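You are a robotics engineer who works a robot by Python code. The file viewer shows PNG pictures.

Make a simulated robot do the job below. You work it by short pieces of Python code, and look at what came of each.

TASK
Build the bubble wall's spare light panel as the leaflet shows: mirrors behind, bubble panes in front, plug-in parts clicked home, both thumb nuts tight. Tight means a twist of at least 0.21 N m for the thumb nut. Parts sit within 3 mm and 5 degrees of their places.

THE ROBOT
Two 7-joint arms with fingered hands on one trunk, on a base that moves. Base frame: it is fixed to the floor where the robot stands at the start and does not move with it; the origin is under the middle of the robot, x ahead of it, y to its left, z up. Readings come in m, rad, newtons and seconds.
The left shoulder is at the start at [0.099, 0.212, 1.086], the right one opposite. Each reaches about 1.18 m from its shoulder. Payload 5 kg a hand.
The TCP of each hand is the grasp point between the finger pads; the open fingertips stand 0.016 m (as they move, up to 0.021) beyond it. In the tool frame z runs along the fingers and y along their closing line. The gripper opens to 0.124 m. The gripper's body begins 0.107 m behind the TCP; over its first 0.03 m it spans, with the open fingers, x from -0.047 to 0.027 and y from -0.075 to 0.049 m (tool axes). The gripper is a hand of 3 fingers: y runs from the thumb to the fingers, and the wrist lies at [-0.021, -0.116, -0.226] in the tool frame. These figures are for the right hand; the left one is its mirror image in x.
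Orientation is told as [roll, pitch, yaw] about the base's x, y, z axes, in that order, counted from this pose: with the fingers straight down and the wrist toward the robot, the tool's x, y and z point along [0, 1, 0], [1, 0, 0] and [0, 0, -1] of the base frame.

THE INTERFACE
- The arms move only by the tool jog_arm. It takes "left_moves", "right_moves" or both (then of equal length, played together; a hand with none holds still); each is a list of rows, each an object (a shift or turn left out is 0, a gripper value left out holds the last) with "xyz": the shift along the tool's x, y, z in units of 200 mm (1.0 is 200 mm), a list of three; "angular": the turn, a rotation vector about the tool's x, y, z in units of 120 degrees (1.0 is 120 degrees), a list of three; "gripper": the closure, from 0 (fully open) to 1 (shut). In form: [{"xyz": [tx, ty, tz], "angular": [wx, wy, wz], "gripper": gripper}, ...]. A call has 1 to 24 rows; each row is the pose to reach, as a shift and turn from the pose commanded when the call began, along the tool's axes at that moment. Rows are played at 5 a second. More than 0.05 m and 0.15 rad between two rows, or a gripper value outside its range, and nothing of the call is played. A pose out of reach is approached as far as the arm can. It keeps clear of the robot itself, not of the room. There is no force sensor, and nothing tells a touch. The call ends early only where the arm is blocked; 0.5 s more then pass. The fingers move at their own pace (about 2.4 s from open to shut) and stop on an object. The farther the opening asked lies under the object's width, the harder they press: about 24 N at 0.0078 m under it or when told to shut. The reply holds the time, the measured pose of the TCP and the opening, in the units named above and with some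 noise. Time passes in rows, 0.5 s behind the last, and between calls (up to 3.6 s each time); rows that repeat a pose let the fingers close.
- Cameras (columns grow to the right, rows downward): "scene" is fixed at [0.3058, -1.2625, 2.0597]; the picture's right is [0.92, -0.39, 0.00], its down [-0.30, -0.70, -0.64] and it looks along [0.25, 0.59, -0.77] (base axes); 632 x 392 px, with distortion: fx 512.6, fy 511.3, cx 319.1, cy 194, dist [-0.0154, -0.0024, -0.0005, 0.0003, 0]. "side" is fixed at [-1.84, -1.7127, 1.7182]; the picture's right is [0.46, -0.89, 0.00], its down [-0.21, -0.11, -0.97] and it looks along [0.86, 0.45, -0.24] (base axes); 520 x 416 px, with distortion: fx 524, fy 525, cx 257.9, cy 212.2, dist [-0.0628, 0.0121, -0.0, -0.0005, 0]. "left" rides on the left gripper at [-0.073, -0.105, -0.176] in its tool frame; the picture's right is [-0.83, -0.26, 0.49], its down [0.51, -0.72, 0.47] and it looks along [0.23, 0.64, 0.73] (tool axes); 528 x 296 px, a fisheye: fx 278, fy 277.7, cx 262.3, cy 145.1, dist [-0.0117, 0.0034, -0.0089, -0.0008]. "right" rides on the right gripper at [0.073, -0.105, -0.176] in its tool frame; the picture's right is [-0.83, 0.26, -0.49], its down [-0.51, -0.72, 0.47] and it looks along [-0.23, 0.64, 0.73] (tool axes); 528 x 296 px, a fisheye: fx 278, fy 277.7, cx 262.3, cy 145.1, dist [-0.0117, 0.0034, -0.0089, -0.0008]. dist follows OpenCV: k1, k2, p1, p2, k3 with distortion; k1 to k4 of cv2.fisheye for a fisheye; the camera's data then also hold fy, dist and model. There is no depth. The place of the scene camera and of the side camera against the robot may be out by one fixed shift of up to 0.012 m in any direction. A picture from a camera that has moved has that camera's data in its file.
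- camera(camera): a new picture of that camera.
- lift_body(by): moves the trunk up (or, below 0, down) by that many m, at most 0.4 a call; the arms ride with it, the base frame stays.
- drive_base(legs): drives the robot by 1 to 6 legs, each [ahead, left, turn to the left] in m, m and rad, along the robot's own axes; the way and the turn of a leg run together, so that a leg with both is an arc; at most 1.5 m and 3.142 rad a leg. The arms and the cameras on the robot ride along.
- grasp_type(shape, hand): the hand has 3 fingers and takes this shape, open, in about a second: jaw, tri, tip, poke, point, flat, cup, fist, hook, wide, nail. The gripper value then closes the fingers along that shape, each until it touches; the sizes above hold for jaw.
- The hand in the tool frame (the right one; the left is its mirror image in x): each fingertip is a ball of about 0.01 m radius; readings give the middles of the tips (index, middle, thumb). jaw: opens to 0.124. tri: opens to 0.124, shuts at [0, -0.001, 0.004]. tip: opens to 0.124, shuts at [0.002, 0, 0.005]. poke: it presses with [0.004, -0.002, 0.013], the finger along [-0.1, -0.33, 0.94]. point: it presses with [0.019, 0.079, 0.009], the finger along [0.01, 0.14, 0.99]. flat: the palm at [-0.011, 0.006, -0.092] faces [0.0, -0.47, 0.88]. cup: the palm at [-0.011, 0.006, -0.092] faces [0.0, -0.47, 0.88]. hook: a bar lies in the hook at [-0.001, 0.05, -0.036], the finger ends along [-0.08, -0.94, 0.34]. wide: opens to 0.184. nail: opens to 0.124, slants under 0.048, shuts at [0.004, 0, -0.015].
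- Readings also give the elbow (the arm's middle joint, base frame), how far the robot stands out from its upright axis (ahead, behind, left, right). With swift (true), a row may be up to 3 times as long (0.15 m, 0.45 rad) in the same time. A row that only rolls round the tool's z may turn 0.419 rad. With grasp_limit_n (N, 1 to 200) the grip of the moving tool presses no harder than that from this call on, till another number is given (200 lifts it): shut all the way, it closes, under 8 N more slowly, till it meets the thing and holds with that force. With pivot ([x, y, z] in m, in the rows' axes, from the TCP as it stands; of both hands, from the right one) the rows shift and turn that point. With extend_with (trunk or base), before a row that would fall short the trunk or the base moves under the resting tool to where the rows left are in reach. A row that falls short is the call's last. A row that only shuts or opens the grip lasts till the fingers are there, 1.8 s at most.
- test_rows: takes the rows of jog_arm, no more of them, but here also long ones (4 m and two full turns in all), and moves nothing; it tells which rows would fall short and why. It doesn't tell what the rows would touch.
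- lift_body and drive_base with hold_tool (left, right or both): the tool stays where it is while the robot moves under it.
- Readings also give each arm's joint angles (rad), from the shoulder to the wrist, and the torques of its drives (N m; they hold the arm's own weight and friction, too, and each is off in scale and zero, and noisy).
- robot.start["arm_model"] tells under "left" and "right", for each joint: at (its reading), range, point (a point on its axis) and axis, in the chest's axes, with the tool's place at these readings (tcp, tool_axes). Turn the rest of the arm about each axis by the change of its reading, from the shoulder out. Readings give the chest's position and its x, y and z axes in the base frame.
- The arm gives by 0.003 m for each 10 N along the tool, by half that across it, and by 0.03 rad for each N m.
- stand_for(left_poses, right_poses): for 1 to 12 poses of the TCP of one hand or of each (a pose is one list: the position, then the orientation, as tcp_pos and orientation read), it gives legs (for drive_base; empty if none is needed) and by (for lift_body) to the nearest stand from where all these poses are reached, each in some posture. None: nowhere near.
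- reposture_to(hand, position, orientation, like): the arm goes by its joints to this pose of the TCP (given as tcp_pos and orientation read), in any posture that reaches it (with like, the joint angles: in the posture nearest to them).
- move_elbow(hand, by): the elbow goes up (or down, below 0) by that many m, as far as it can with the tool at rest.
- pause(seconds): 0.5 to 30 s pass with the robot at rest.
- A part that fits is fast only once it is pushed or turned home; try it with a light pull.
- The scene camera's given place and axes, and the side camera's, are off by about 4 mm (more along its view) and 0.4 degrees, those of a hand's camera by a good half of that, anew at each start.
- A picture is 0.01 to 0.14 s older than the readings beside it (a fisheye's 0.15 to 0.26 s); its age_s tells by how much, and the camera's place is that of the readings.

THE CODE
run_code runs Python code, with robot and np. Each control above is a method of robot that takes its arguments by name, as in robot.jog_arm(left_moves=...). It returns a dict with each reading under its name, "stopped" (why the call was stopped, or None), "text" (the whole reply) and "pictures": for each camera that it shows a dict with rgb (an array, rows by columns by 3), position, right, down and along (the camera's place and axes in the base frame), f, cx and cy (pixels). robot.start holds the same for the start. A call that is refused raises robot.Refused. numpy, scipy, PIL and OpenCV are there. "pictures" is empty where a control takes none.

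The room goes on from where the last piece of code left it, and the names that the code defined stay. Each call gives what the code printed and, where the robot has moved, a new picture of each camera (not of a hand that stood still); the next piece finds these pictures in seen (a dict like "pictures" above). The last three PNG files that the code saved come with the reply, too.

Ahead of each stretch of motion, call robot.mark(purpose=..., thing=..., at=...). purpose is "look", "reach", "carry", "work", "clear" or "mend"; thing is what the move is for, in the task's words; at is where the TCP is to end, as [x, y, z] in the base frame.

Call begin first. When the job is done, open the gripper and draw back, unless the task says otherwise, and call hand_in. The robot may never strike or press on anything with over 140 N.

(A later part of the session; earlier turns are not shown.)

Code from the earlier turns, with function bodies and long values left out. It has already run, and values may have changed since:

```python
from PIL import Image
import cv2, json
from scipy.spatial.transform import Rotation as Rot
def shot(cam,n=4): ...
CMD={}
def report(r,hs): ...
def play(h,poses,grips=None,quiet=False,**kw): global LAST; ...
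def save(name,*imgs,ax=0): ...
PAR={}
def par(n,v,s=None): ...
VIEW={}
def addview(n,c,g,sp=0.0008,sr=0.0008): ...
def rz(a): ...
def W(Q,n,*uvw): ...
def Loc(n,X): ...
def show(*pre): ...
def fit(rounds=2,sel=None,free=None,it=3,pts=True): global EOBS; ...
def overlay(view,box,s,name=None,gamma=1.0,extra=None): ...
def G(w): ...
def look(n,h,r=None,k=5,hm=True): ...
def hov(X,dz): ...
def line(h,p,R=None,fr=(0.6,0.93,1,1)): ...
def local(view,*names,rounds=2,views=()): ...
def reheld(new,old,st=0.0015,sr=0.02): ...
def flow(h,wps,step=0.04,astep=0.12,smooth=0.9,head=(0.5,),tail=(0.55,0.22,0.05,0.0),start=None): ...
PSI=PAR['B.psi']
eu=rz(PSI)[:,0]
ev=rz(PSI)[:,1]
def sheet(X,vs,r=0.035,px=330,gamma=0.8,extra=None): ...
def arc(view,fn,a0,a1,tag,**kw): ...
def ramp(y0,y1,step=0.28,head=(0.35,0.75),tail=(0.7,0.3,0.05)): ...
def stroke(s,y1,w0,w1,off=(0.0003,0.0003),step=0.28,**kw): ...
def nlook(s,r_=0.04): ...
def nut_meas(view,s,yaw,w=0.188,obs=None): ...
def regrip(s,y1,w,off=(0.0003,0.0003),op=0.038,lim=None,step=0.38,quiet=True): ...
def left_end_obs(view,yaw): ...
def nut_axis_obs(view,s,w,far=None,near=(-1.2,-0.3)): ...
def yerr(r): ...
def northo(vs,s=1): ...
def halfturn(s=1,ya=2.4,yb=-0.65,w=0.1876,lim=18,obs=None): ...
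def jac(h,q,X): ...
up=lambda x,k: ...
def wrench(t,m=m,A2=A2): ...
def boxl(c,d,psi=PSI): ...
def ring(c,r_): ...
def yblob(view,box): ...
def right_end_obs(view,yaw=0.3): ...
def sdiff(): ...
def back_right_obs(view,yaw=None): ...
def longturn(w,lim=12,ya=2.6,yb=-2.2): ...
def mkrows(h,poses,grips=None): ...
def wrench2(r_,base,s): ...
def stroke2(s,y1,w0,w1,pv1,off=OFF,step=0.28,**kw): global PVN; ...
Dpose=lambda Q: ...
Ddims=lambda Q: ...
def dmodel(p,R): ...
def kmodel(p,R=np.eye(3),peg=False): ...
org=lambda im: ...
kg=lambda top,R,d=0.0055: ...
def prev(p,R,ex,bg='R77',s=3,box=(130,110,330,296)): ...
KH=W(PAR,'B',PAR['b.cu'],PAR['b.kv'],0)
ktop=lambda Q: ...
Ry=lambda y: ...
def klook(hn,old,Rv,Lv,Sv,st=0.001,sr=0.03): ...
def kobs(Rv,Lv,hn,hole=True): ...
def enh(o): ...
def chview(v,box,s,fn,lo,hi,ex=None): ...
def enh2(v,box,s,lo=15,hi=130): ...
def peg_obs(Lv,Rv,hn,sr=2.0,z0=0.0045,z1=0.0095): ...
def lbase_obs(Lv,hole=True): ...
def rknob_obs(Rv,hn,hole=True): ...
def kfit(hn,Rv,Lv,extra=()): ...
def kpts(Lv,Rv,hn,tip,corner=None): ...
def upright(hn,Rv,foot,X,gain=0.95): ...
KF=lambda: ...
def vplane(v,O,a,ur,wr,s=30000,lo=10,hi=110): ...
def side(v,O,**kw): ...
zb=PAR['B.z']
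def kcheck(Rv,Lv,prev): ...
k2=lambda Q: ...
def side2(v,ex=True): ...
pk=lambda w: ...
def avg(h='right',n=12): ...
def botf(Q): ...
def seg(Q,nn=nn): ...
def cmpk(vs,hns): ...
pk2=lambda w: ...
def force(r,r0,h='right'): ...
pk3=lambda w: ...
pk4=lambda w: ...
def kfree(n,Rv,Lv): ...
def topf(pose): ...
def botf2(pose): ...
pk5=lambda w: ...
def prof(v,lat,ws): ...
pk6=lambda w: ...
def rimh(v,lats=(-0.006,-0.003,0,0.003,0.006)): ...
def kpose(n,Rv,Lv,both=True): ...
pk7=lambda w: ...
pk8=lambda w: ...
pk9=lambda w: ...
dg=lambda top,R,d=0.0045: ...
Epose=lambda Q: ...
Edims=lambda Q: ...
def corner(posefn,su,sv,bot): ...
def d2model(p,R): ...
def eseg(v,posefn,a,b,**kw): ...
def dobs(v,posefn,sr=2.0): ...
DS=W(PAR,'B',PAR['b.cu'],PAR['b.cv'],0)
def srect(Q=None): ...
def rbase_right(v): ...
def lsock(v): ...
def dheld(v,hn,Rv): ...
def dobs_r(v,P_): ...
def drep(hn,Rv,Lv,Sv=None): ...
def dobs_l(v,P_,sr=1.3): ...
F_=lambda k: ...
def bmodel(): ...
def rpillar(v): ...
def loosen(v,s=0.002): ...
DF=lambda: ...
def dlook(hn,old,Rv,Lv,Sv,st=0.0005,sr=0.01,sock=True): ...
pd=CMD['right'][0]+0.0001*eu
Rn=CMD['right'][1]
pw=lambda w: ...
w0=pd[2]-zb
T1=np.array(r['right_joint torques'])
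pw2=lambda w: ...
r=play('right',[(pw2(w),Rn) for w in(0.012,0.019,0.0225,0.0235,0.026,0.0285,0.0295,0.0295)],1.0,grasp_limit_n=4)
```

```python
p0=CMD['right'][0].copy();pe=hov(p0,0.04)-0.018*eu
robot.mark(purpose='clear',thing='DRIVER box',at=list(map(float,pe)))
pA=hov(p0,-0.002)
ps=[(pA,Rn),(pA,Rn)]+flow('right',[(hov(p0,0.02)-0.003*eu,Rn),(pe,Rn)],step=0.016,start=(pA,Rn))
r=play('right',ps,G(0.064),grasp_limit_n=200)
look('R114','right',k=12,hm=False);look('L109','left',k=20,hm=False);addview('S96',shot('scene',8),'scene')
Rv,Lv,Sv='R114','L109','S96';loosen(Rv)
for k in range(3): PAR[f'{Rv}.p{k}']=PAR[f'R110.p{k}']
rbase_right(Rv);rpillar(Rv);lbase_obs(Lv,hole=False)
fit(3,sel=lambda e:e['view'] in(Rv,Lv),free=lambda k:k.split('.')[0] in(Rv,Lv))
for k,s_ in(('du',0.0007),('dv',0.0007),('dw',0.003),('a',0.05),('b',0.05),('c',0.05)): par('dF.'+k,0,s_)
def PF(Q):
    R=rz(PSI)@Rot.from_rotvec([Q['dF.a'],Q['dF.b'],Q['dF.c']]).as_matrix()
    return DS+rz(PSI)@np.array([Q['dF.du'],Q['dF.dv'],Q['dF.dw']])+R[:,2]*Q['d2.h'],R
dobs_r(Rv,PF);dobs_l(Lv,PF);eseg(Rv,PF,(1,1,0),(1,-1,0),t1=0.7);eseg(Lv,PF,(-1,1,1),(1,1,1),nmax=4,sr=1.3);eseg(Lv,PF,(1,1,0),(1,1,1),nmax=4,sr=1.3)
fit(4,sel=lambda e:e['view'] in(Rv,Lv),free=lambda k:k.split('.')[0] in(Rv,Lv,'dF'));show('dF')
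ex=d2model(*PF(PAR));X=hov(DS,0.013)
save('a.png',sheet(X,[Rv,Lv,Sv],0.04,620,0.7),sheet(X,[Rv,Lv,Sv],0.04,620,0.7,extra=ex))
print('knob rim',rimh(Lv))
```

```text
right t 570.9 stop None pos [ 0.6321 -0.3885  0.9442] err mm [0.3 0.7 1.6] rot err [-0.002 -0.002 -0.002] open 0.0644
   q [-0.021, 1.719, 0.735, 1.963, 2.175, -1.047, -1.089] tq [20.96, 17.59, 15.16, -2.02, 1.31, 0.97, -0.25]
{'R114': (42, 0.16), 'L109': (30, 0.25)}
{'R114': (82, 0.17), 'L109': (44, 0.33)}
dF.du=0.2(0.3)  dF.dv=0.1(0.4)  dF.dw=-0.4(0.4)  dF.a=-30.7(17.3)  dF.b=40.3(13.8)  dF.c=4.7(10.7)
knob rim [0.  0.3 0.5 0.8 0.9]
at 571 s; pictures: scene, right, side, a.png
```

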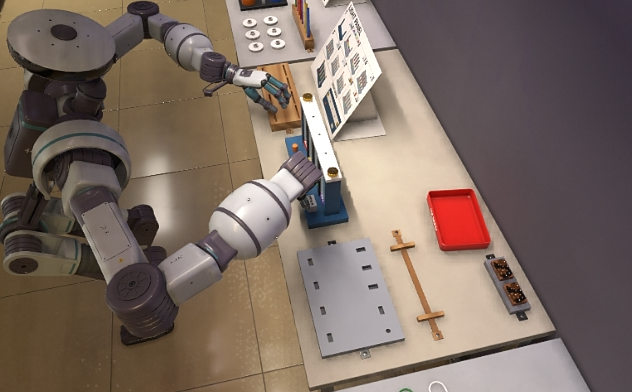

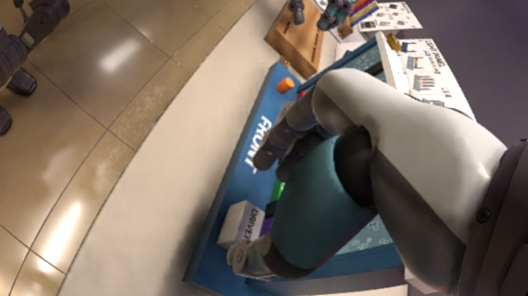

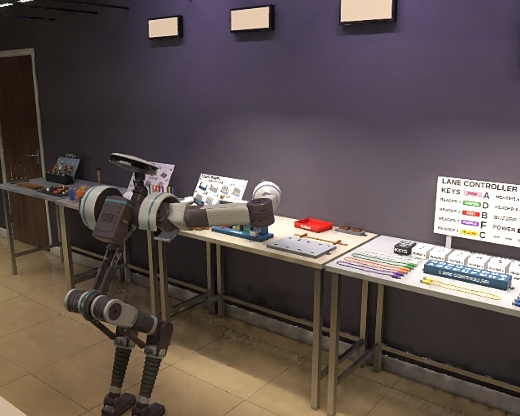

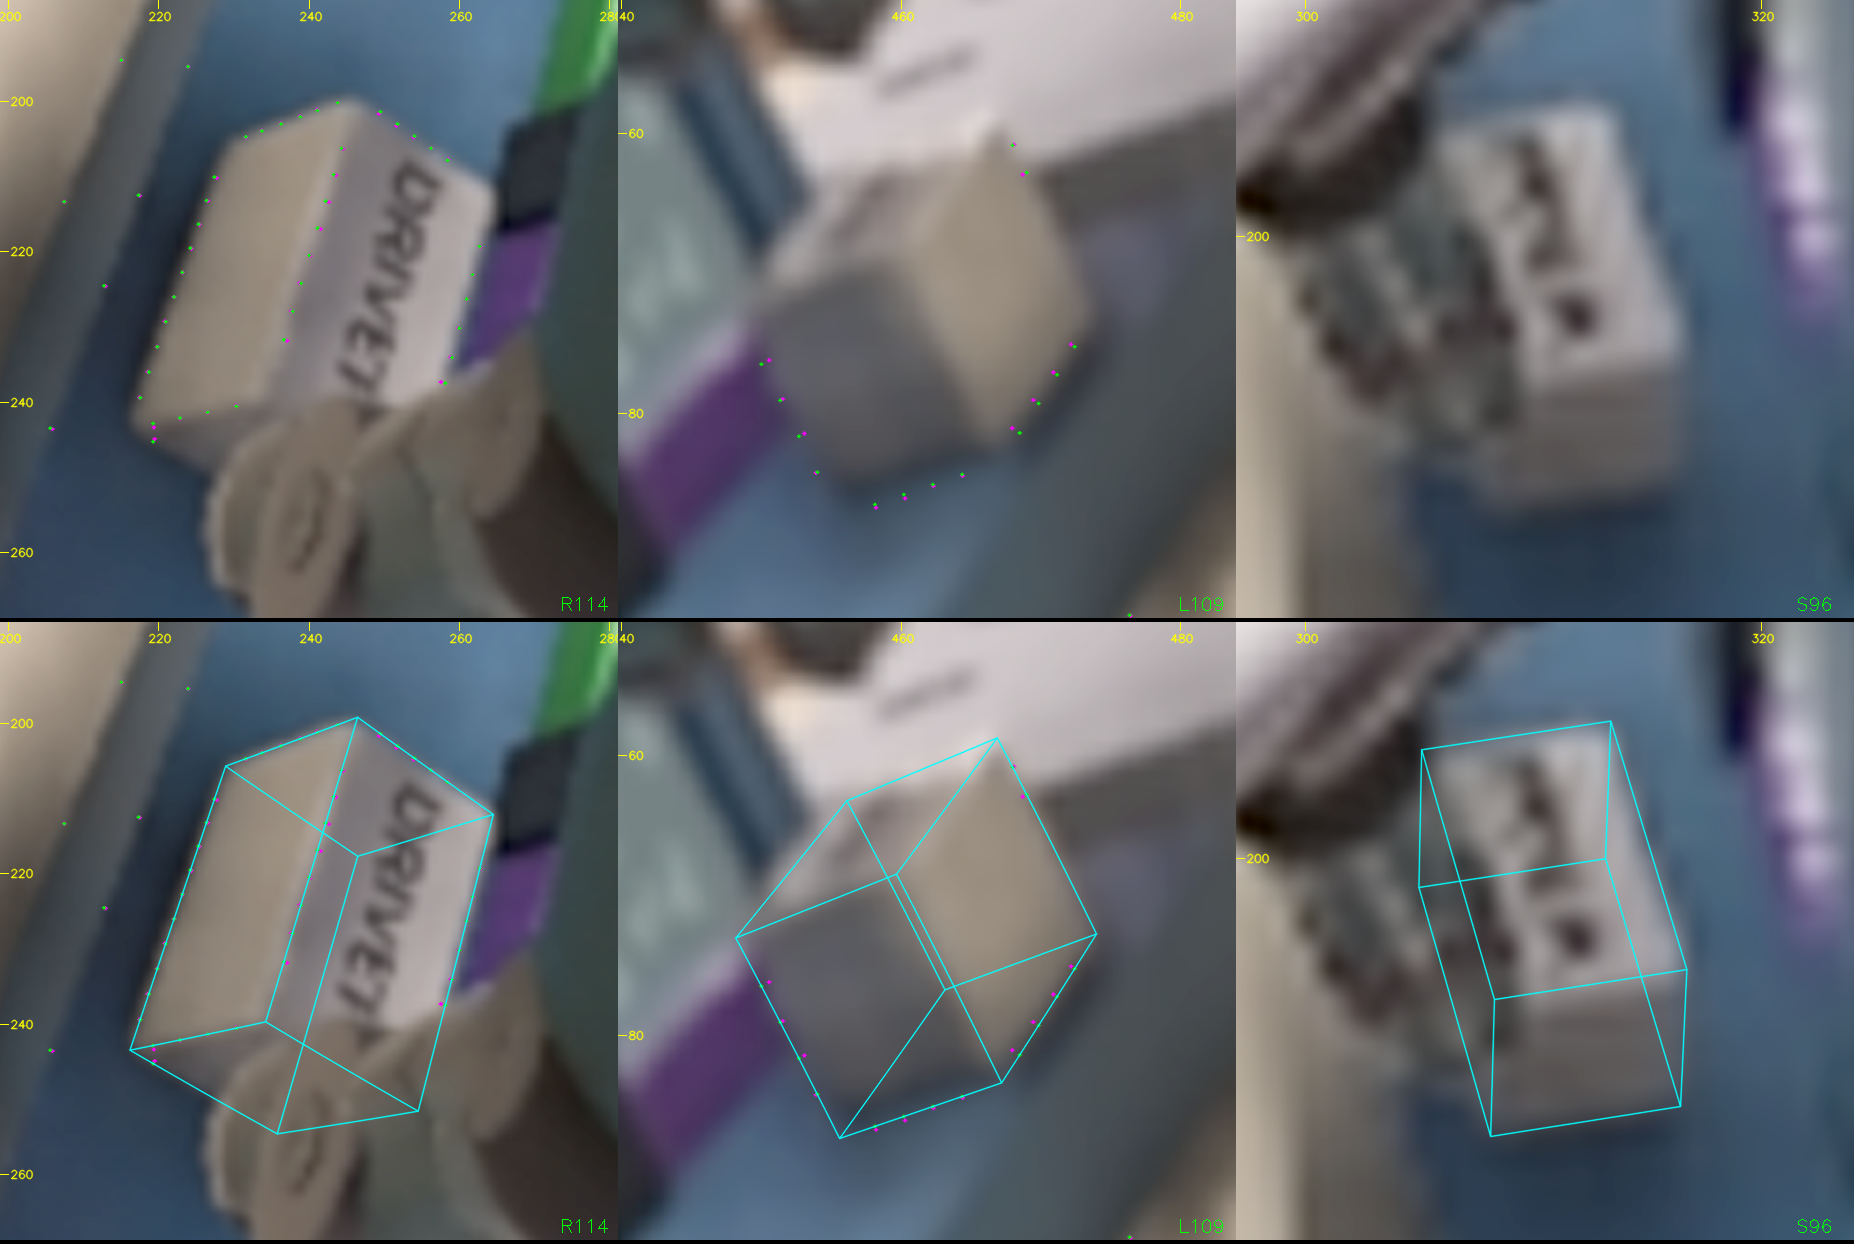

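```python
for v in('L103','L104','L105','L106','L107','L108','L109'): print(v,rimh(v))
save('a.png',np.concatenate([side(v,KH,ur=(-0.014,0.014),wr=(-0.008,0.03),s=13000,lo=20,hi=190) for v in['L102','L103','L104','L107','L109']],1),np.concatenate([side(v,KH,ur=(-0.014,0.014),wr=(-0.008,0.03),s=13000,lo=20,hi=220) for v in['R109','R110','R112','R113','R114']],1))
def kpose2(n,Rv,Lv):
    pose,sil=kfree(n,Rv,Lv)
    for v in(Rv,Lv):
        sil(v,-1,0.002,0.011 if v==Lv else 0.018);sil(v,1,0.002,0.018);arc(v,botf2(pose),-1.2,1.2,'cyl',chan=org,sr=2.0,ming=1.5)
    arc(Rv,topf(pose),2.0,4.3,'cyl',chan=org,sr=2.0,ming=1.5)
    fit(4,sel=lambda e:e['view'] in(Rv,Lv),free=lambda k:k.split('.')[0] in(n,));show(n)
kpose2('kG','R109','L104');kpose2('kH','R114','L109')
```

```text
L103 [-0.   0.  -0.1 -0.2 -0.2]
L104 [0.1 0.3 0.3 0.2 0.6]
L105 [0.1 0.3 0.5 0.7 0.7]
L106 [0.1 0.4 0.4 0.3 0.6]
L107 [0.2 0.5 0.5 0.6 0.7]
L108 [0.1 0.3 0.4 0.6 0.8]
L109 [0.  0.3 0.5 0.8 0.9]
{'R109': (110, 0.26), 'L104': (64, 0.22)}
kG.du=-0.3(0.3)  kG.dv=-0.0(0.3)  kG.dw=1.3(0.2)  kG.a=-25.7(29.9)  kG.b=42.1(33.3)
{'R114': (100, 0.15), 'L109': (60, 0.22)}
kH.du=-0.2(0.3)  kH.dv=0.4(0.3)  kH.dw=1.5(0.2)  kH.a=-33.8(30.5)  kH.b=54.2(33.6)
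at 571 s; pictures: a.png
```

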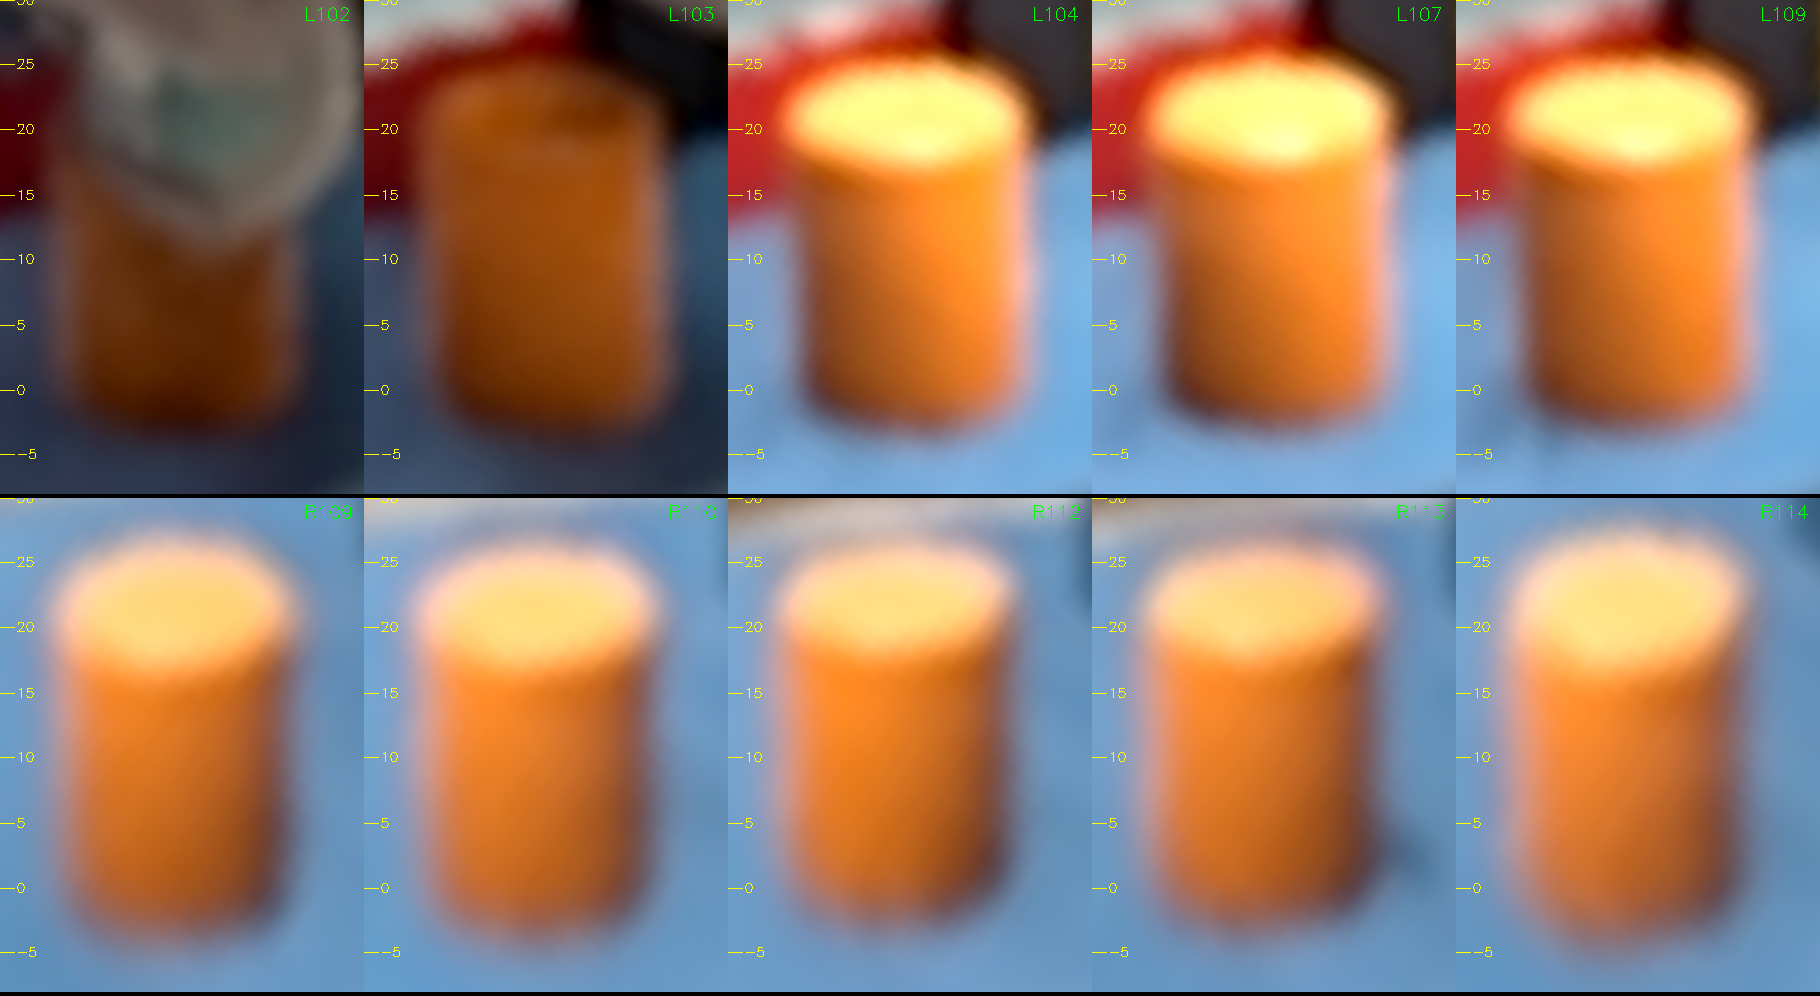

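```python
pr,Rr=CMD['right'];pl_,Rl=CMD['left']
er=pr-0.11*eu-0.05*ev+[0,0,0.10];el=pl_-0.09*eu+0.02*ev+[0,0,0.10]
fr=(0.08,0.25,0.47,0.69,0.87,0.97,1,1)
PR_=line('right',er,Rr,fr);PL_=line('left',el,Rl,fr)
gr=[G(0.07),G(0.085),G(0.1),0.1,0,0,0,0];gl=[G(0.035),G(0.05),G(0.07),G(0.09),0.1,0,0,0]
rows=dict(right_moves=mkrows('right',PR_,gr),left_moves=mkrows('left',PL_,gl))
t=robot.test_rows(**rows)['text'];print(t[:200])
if 'every row is in reach' in t:
    robot.mark(purpose='clear',thing='light panel',at=list(map(float,er)))
    r=robot.jog_arm(**rows);LAST=r;CMD['right']=[er,Rr];CMD['left']=[el,Rl];report(r,['right','left'])
    look('R115','right',k=10,hm=False);look('L110','left',k=10,hm=False);addview('S97',shot('scene',10),'scene');sd=shot('side',10)
    Image.fromarray(np.concatenate([cv2.resize(VIEW[v]['rgb'],None,fx=2.5,fy=2.5,interpolation=cv2.INTER_CUBIC) for v in('L110','R115')],0)).save('a.png')
    Image.fromarray(np.concatenate([cv2.resize(VIEW['S97']['rgb'][80:240,260:380],None,fx=6,fy=6,interpolation=cv2.INTER_CUBIC),cv2.resize(sd['rgb'][170:266,190:290],None,fx=10,fy=10,interpolation=cv2.INTER_CUBIC)],1)).save('b.png')
```

```text
every row is in reach
left fingertips at the last pose, as now bent (base frame): [[0.628, 0.012, 1.054], [0.644, 0.03, 1.054], [0.605, 0.044, 1.02]]
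right fingertips at the last pose, as now bent (ba
right t 573.0 stop None pos [ 0.5148 -0.4183  1.0431] err mm [0.2 0.6 0.5] rot err [-0.002 -0.002 -0.002] open 0.1179
   q [0.176, 1.457, 0.939, 2.103, 2.135, -1.447, -0.888] tq [13.51, 20.99, 12.94, -1.88, 1.27, 1.03, -0.05]
left t 573.0 stop None pos [0.6171 0.0335 1.042 ] err mm [-1.2  0.8  1.1] rot err [-0.004  0.003 -0.003] open 0.1002
   q [2.094, 1.133, -1.351, 2.505, 0.49, -0.7, 1.182] tq [21.76, 8.65, 5.62, -5.02, -0.16, 2.16, -0.05]
at 584 s; pictures: scene, right, left, side, a.png, b.png
```

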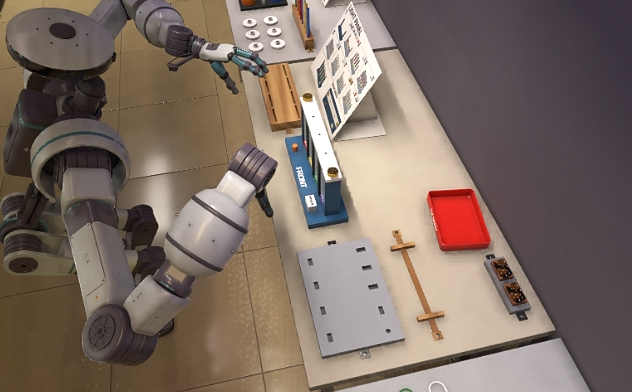

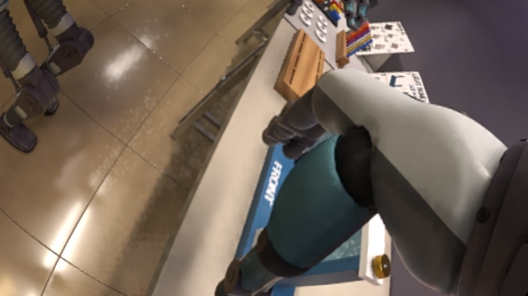

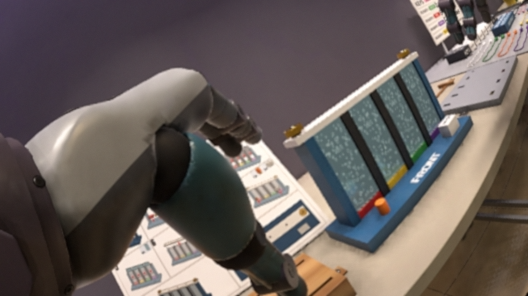

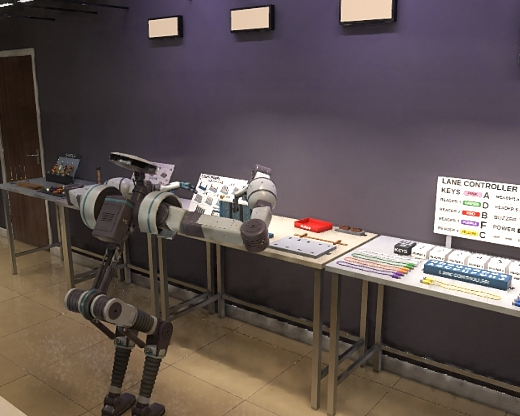

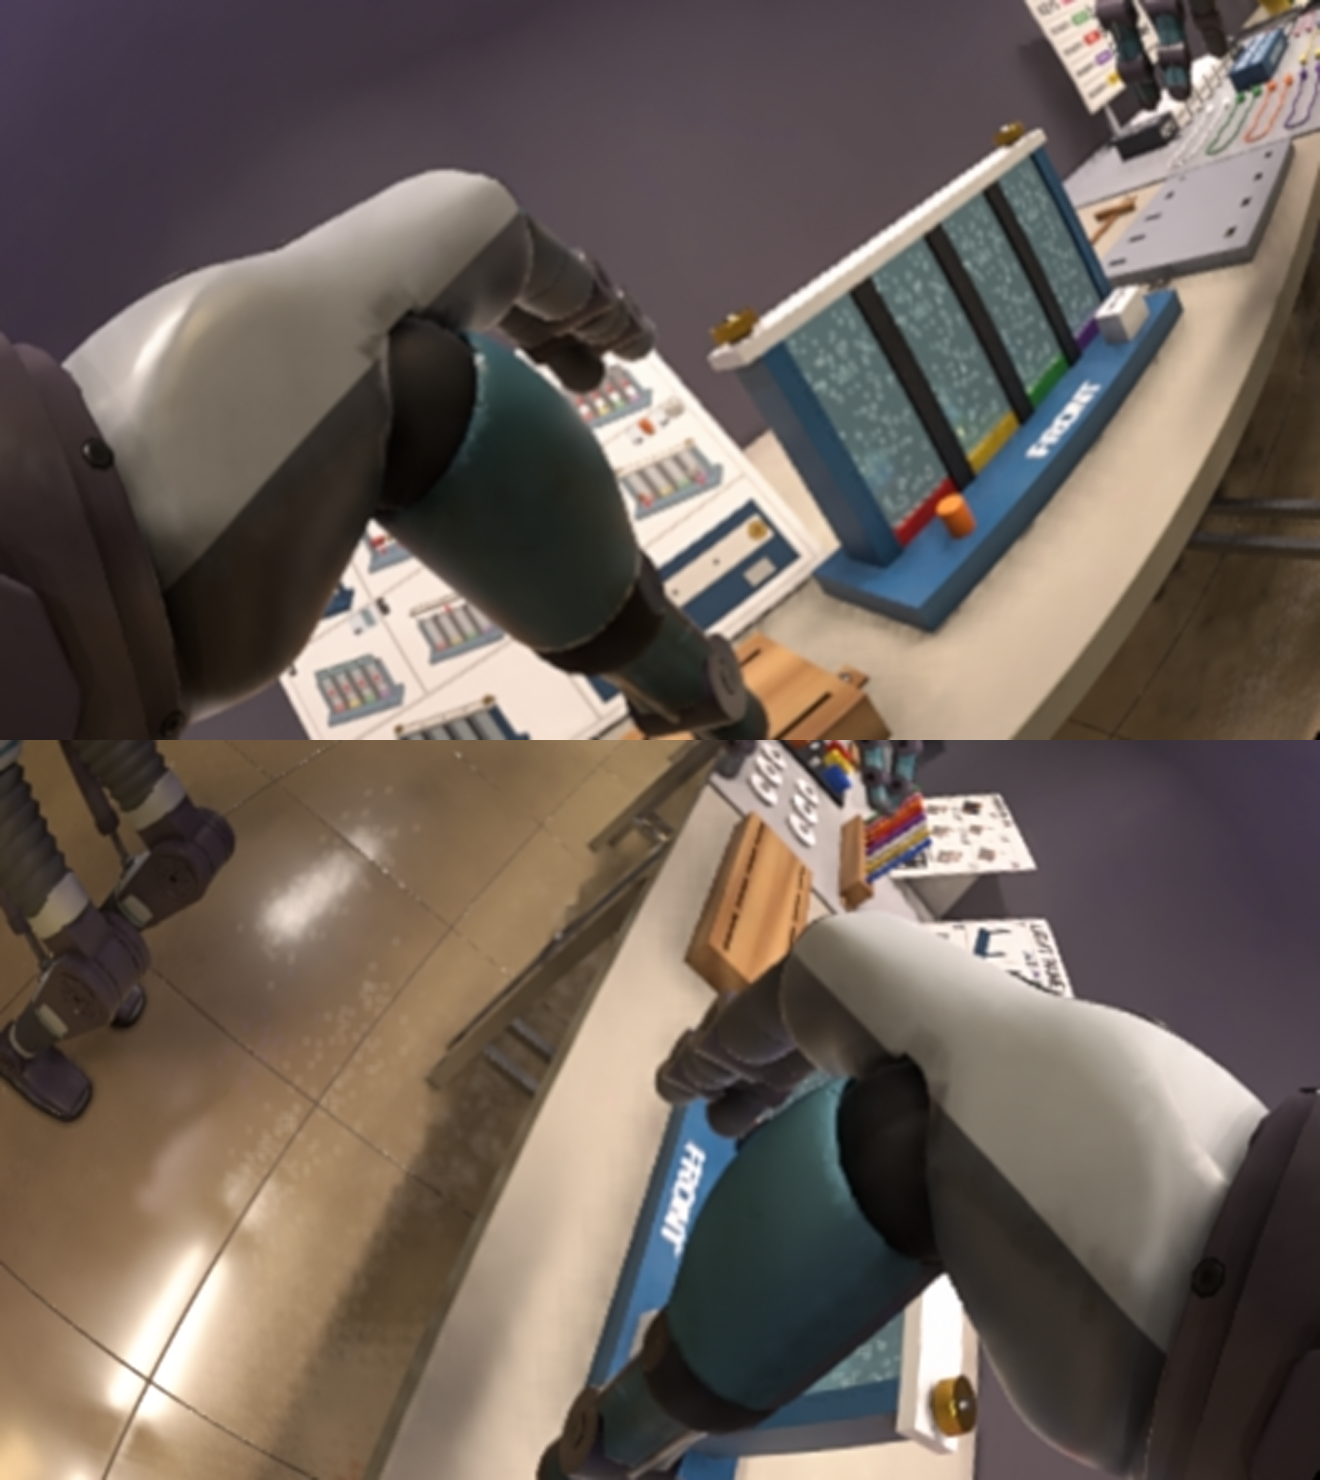

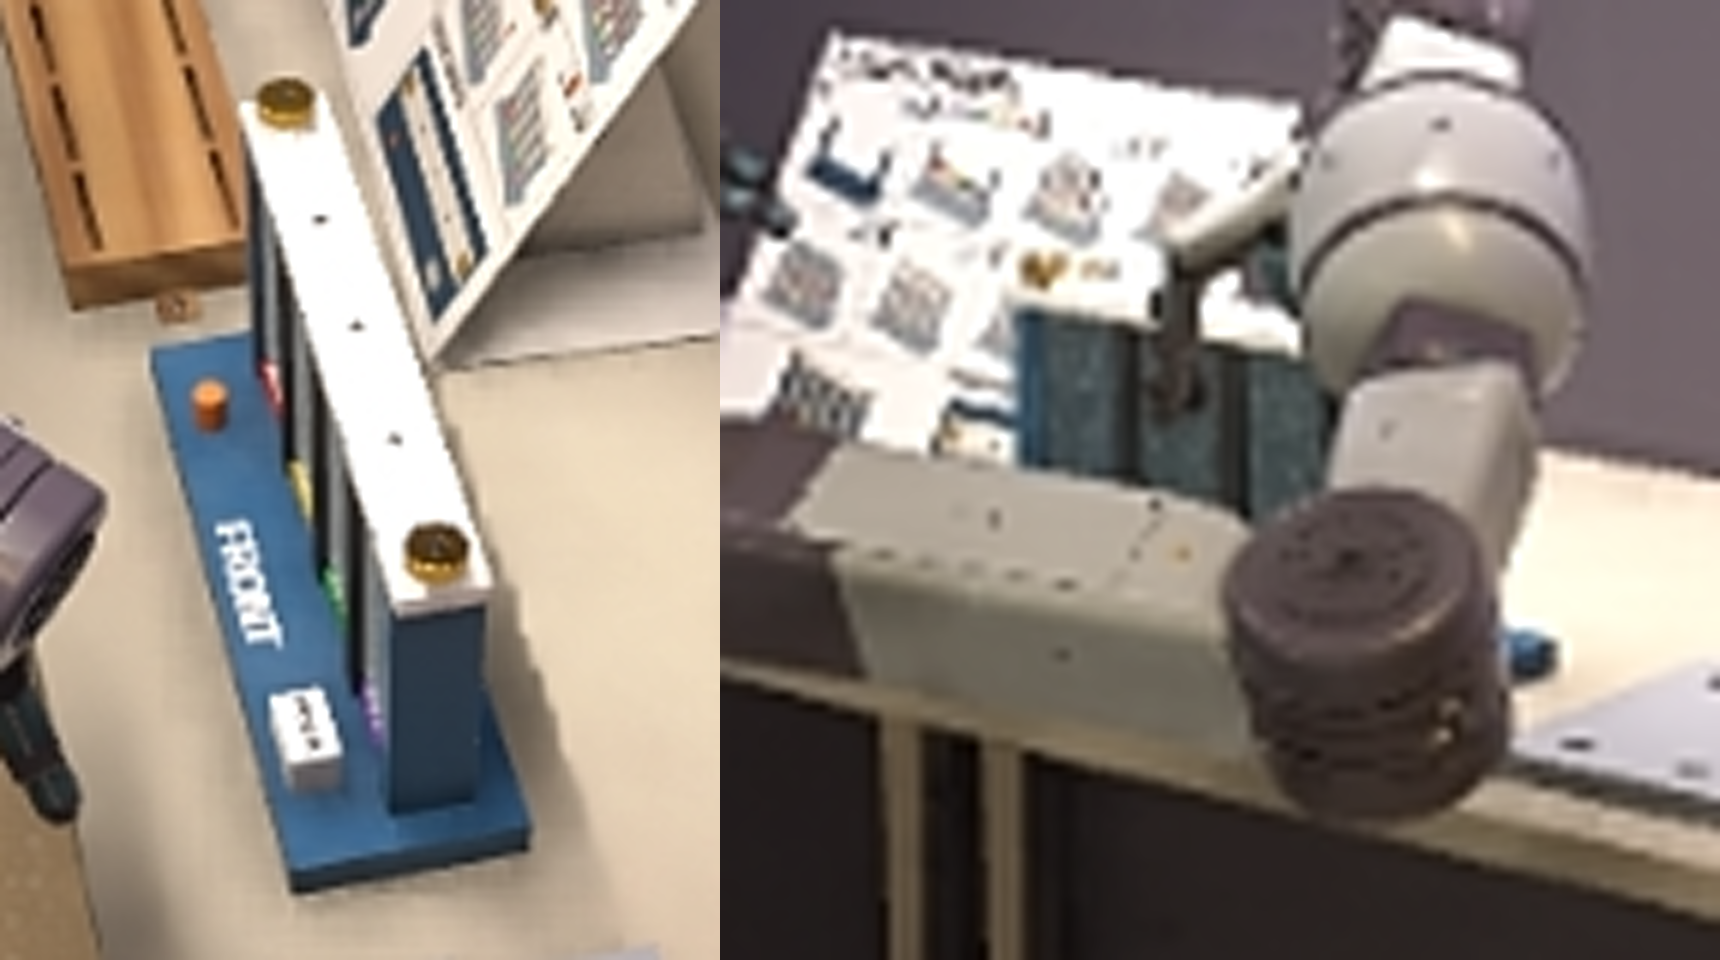

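```python
lbase_obs('L110',hole=False);loosen('L110');local('L110')
ex=bmodel()+kmodel(hov(KH,0.0212))+d2model(hov(DS,0.027),rz(PSI))
for s_ in(-1,1): ex+=ring(W(PAR,'B',0,s_*0.1586,0.184),0.0135)
ex+=[(W(PAR,'B',-0.0225,-0.17,0.171),W(PAR,'B',-0.0225,0.17,0.171))]
save('a.png',np.concatenate([overlay('L110',(270,35,485,262),4.2,gamma=0.8),overlay('L110',(270,35,485,262),4.2,gamma=0.8,extra=ex)],1))
s0=robot.start['pictures']['scene']['rgb']
Image.fromarray(cv2.resize(np.concatenate([s0[:,200:600],VIEW['S97']['rgb'][:,200:600]],1),None,fx=2.2,fy=2.2,interpolation=cv2.INTER_CUBIC)).save('b.png')
```

```text
{'L110': (30, 0.11)}
Traceback (most recent call last):
  File "code301", line 3, in <module>
    for s_ in(-1,1): ex+=ring(W(PAR,'B',0,s_*0.1586,0.184),0.0135)
                         ~~~~^^^^^^^^^^^^^^^^^^^^^^^^^^^^^^^^^^^^^
  File "code201", line 7, in ring
    def ring(c,r_): P_=c+r_*np.c_[np.cos(t),np.sin(t),0*t];return list(zip(P_,P_[1:]))
                                  ~~~~~~^^^
TypeError: ufunc 'cos' not supported for the input types, and the inputs could not be safely coerced to any supported types according to the casting rule ''safe''
at 584 s; pictures: none, as the robot has not moved
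```

```python
t=np.linspace(0,2*np.pi,17)
ex=bmodel()+kmodel(hov(KH,0.0212))+d2model(hov(DS,0.027),rz(PSI))
for s_ in(-1,1): ex+=ring(W(PAR,'B',0,s_*0.1586,0.184),0.0135)
ex+=[(W(PAR,'B',-0.0225,-0.17,0.171),W(PAR,'B',-0.0225,0.17,0.171))]
save('a.png',np.concatenate([overlay('L110',(270,35,485,262),4.2,gamma=0.8),overlay('L110',(270,35,485,262),4.2,gamma=0.8,extra=ex)],1))
s0=robot.start['pictures']['scene']['rgb']
Image.fromarray(cv2.resize(np.concatenate([s0[:,200:600],VIEW['S97']['rgb'][:,200:600]],1),None,fx=2.2,fy=2.2,interpolation=cv2.INTER_CUBIC)).save('b.png')
```

```text
at 584 s; pictures: a.png, b.png
```

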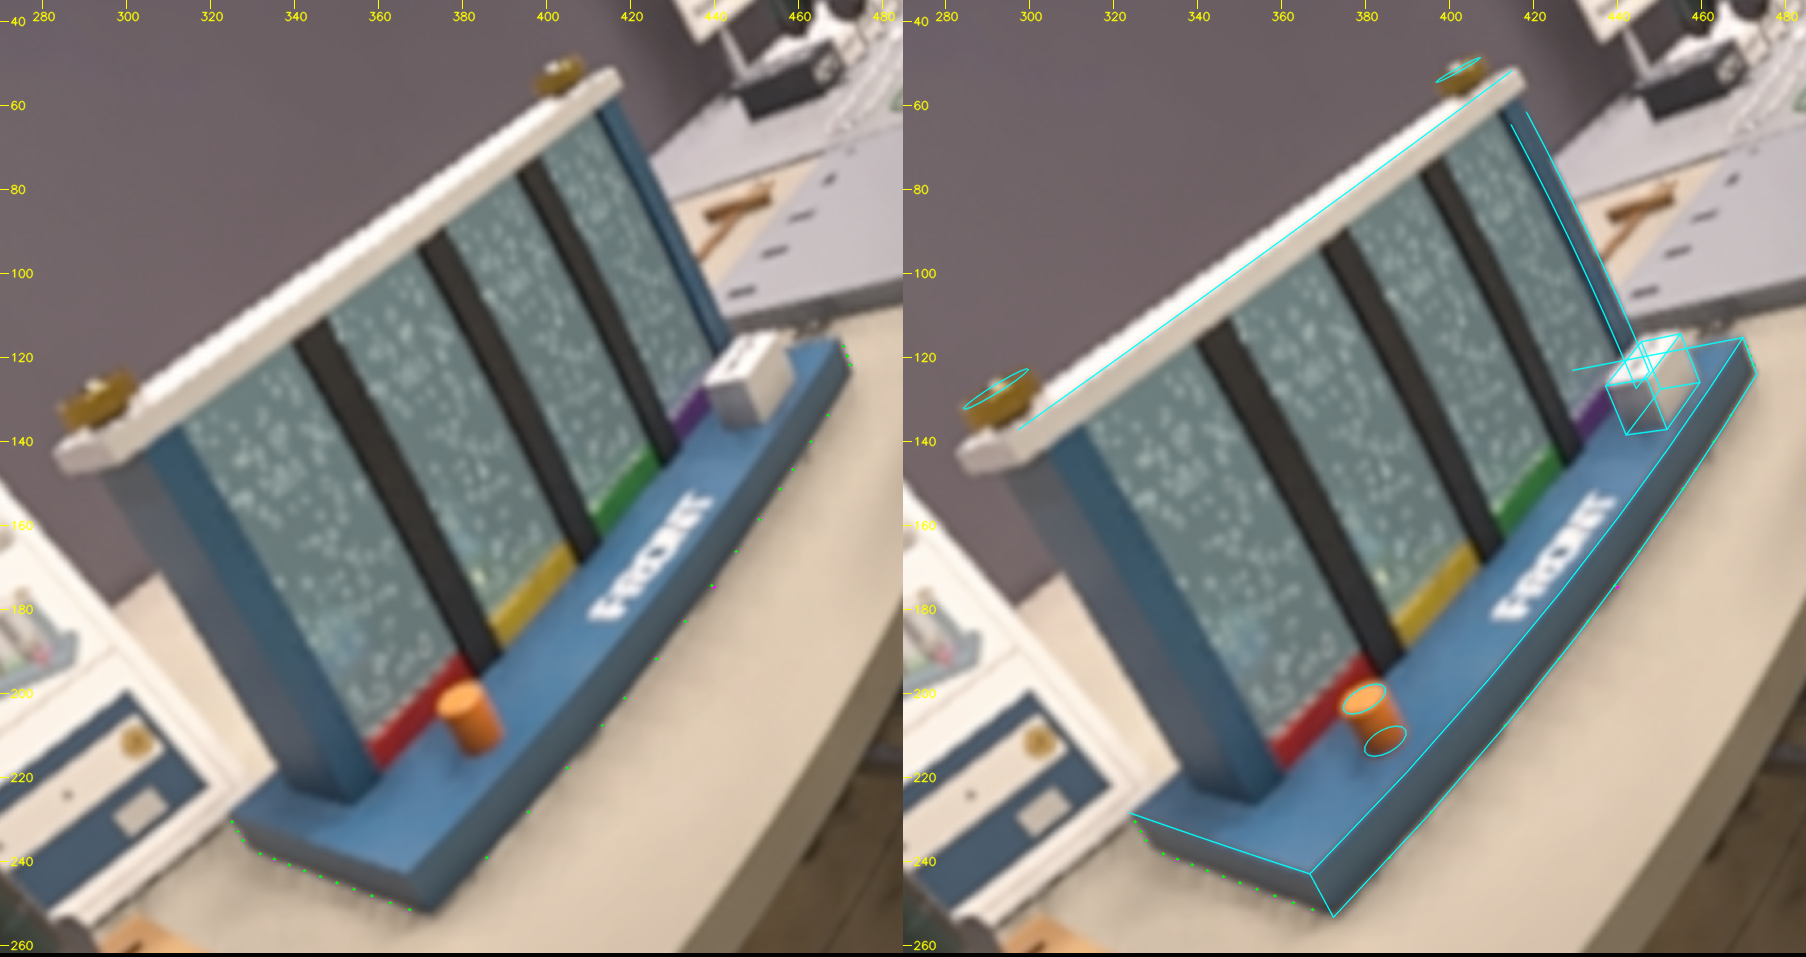

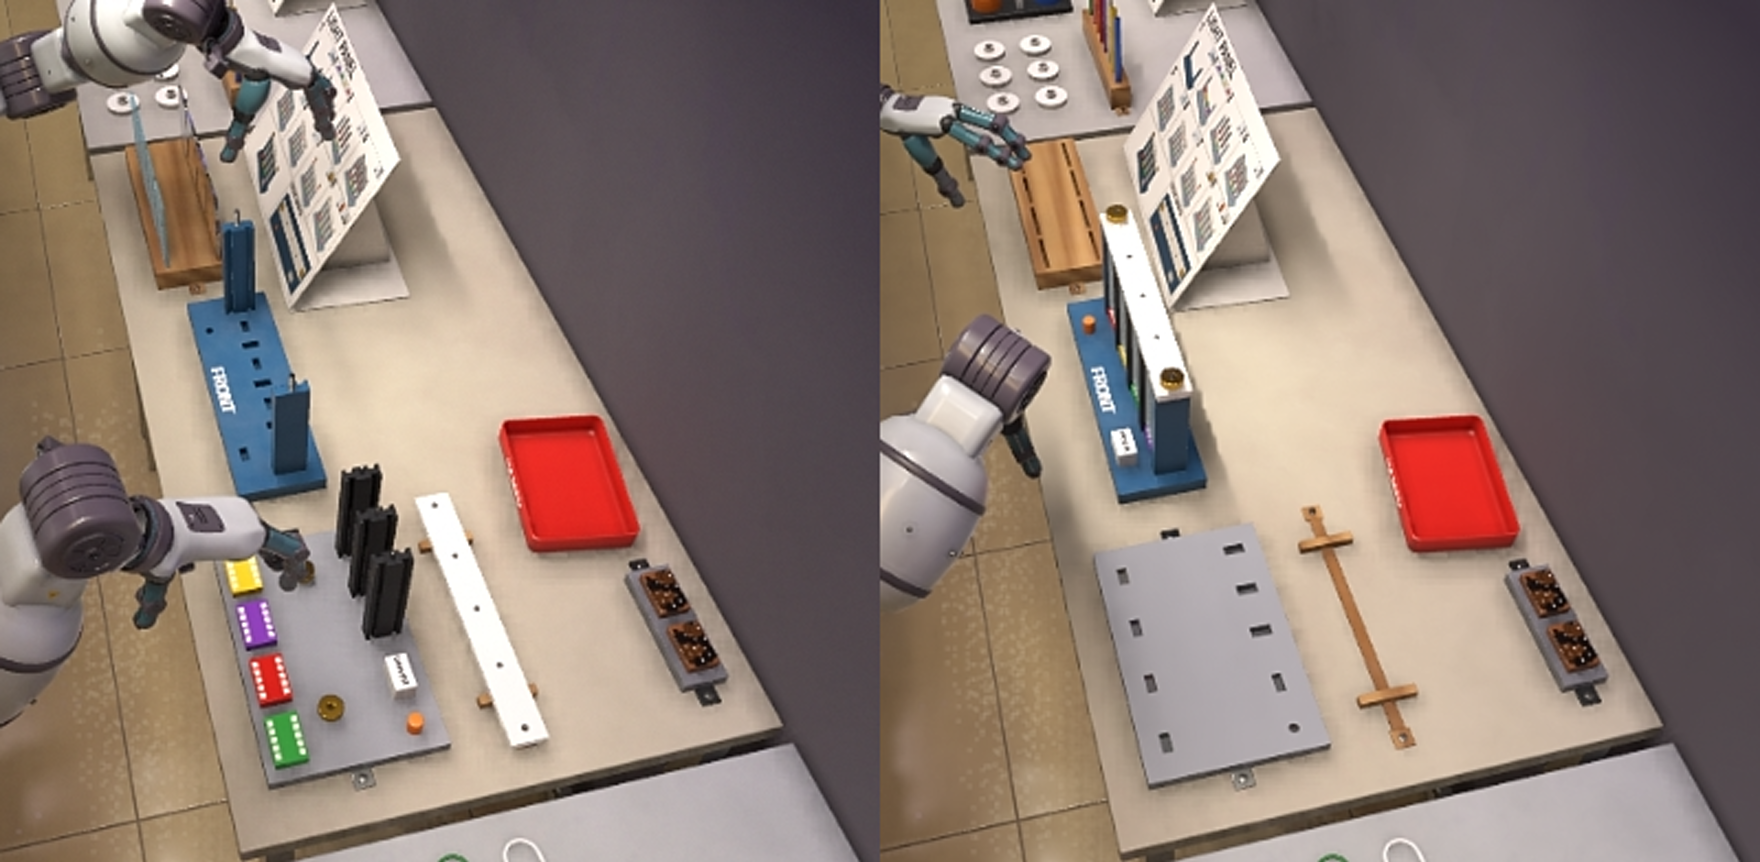

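Request:
hand_in()

```text
Handed in.
```

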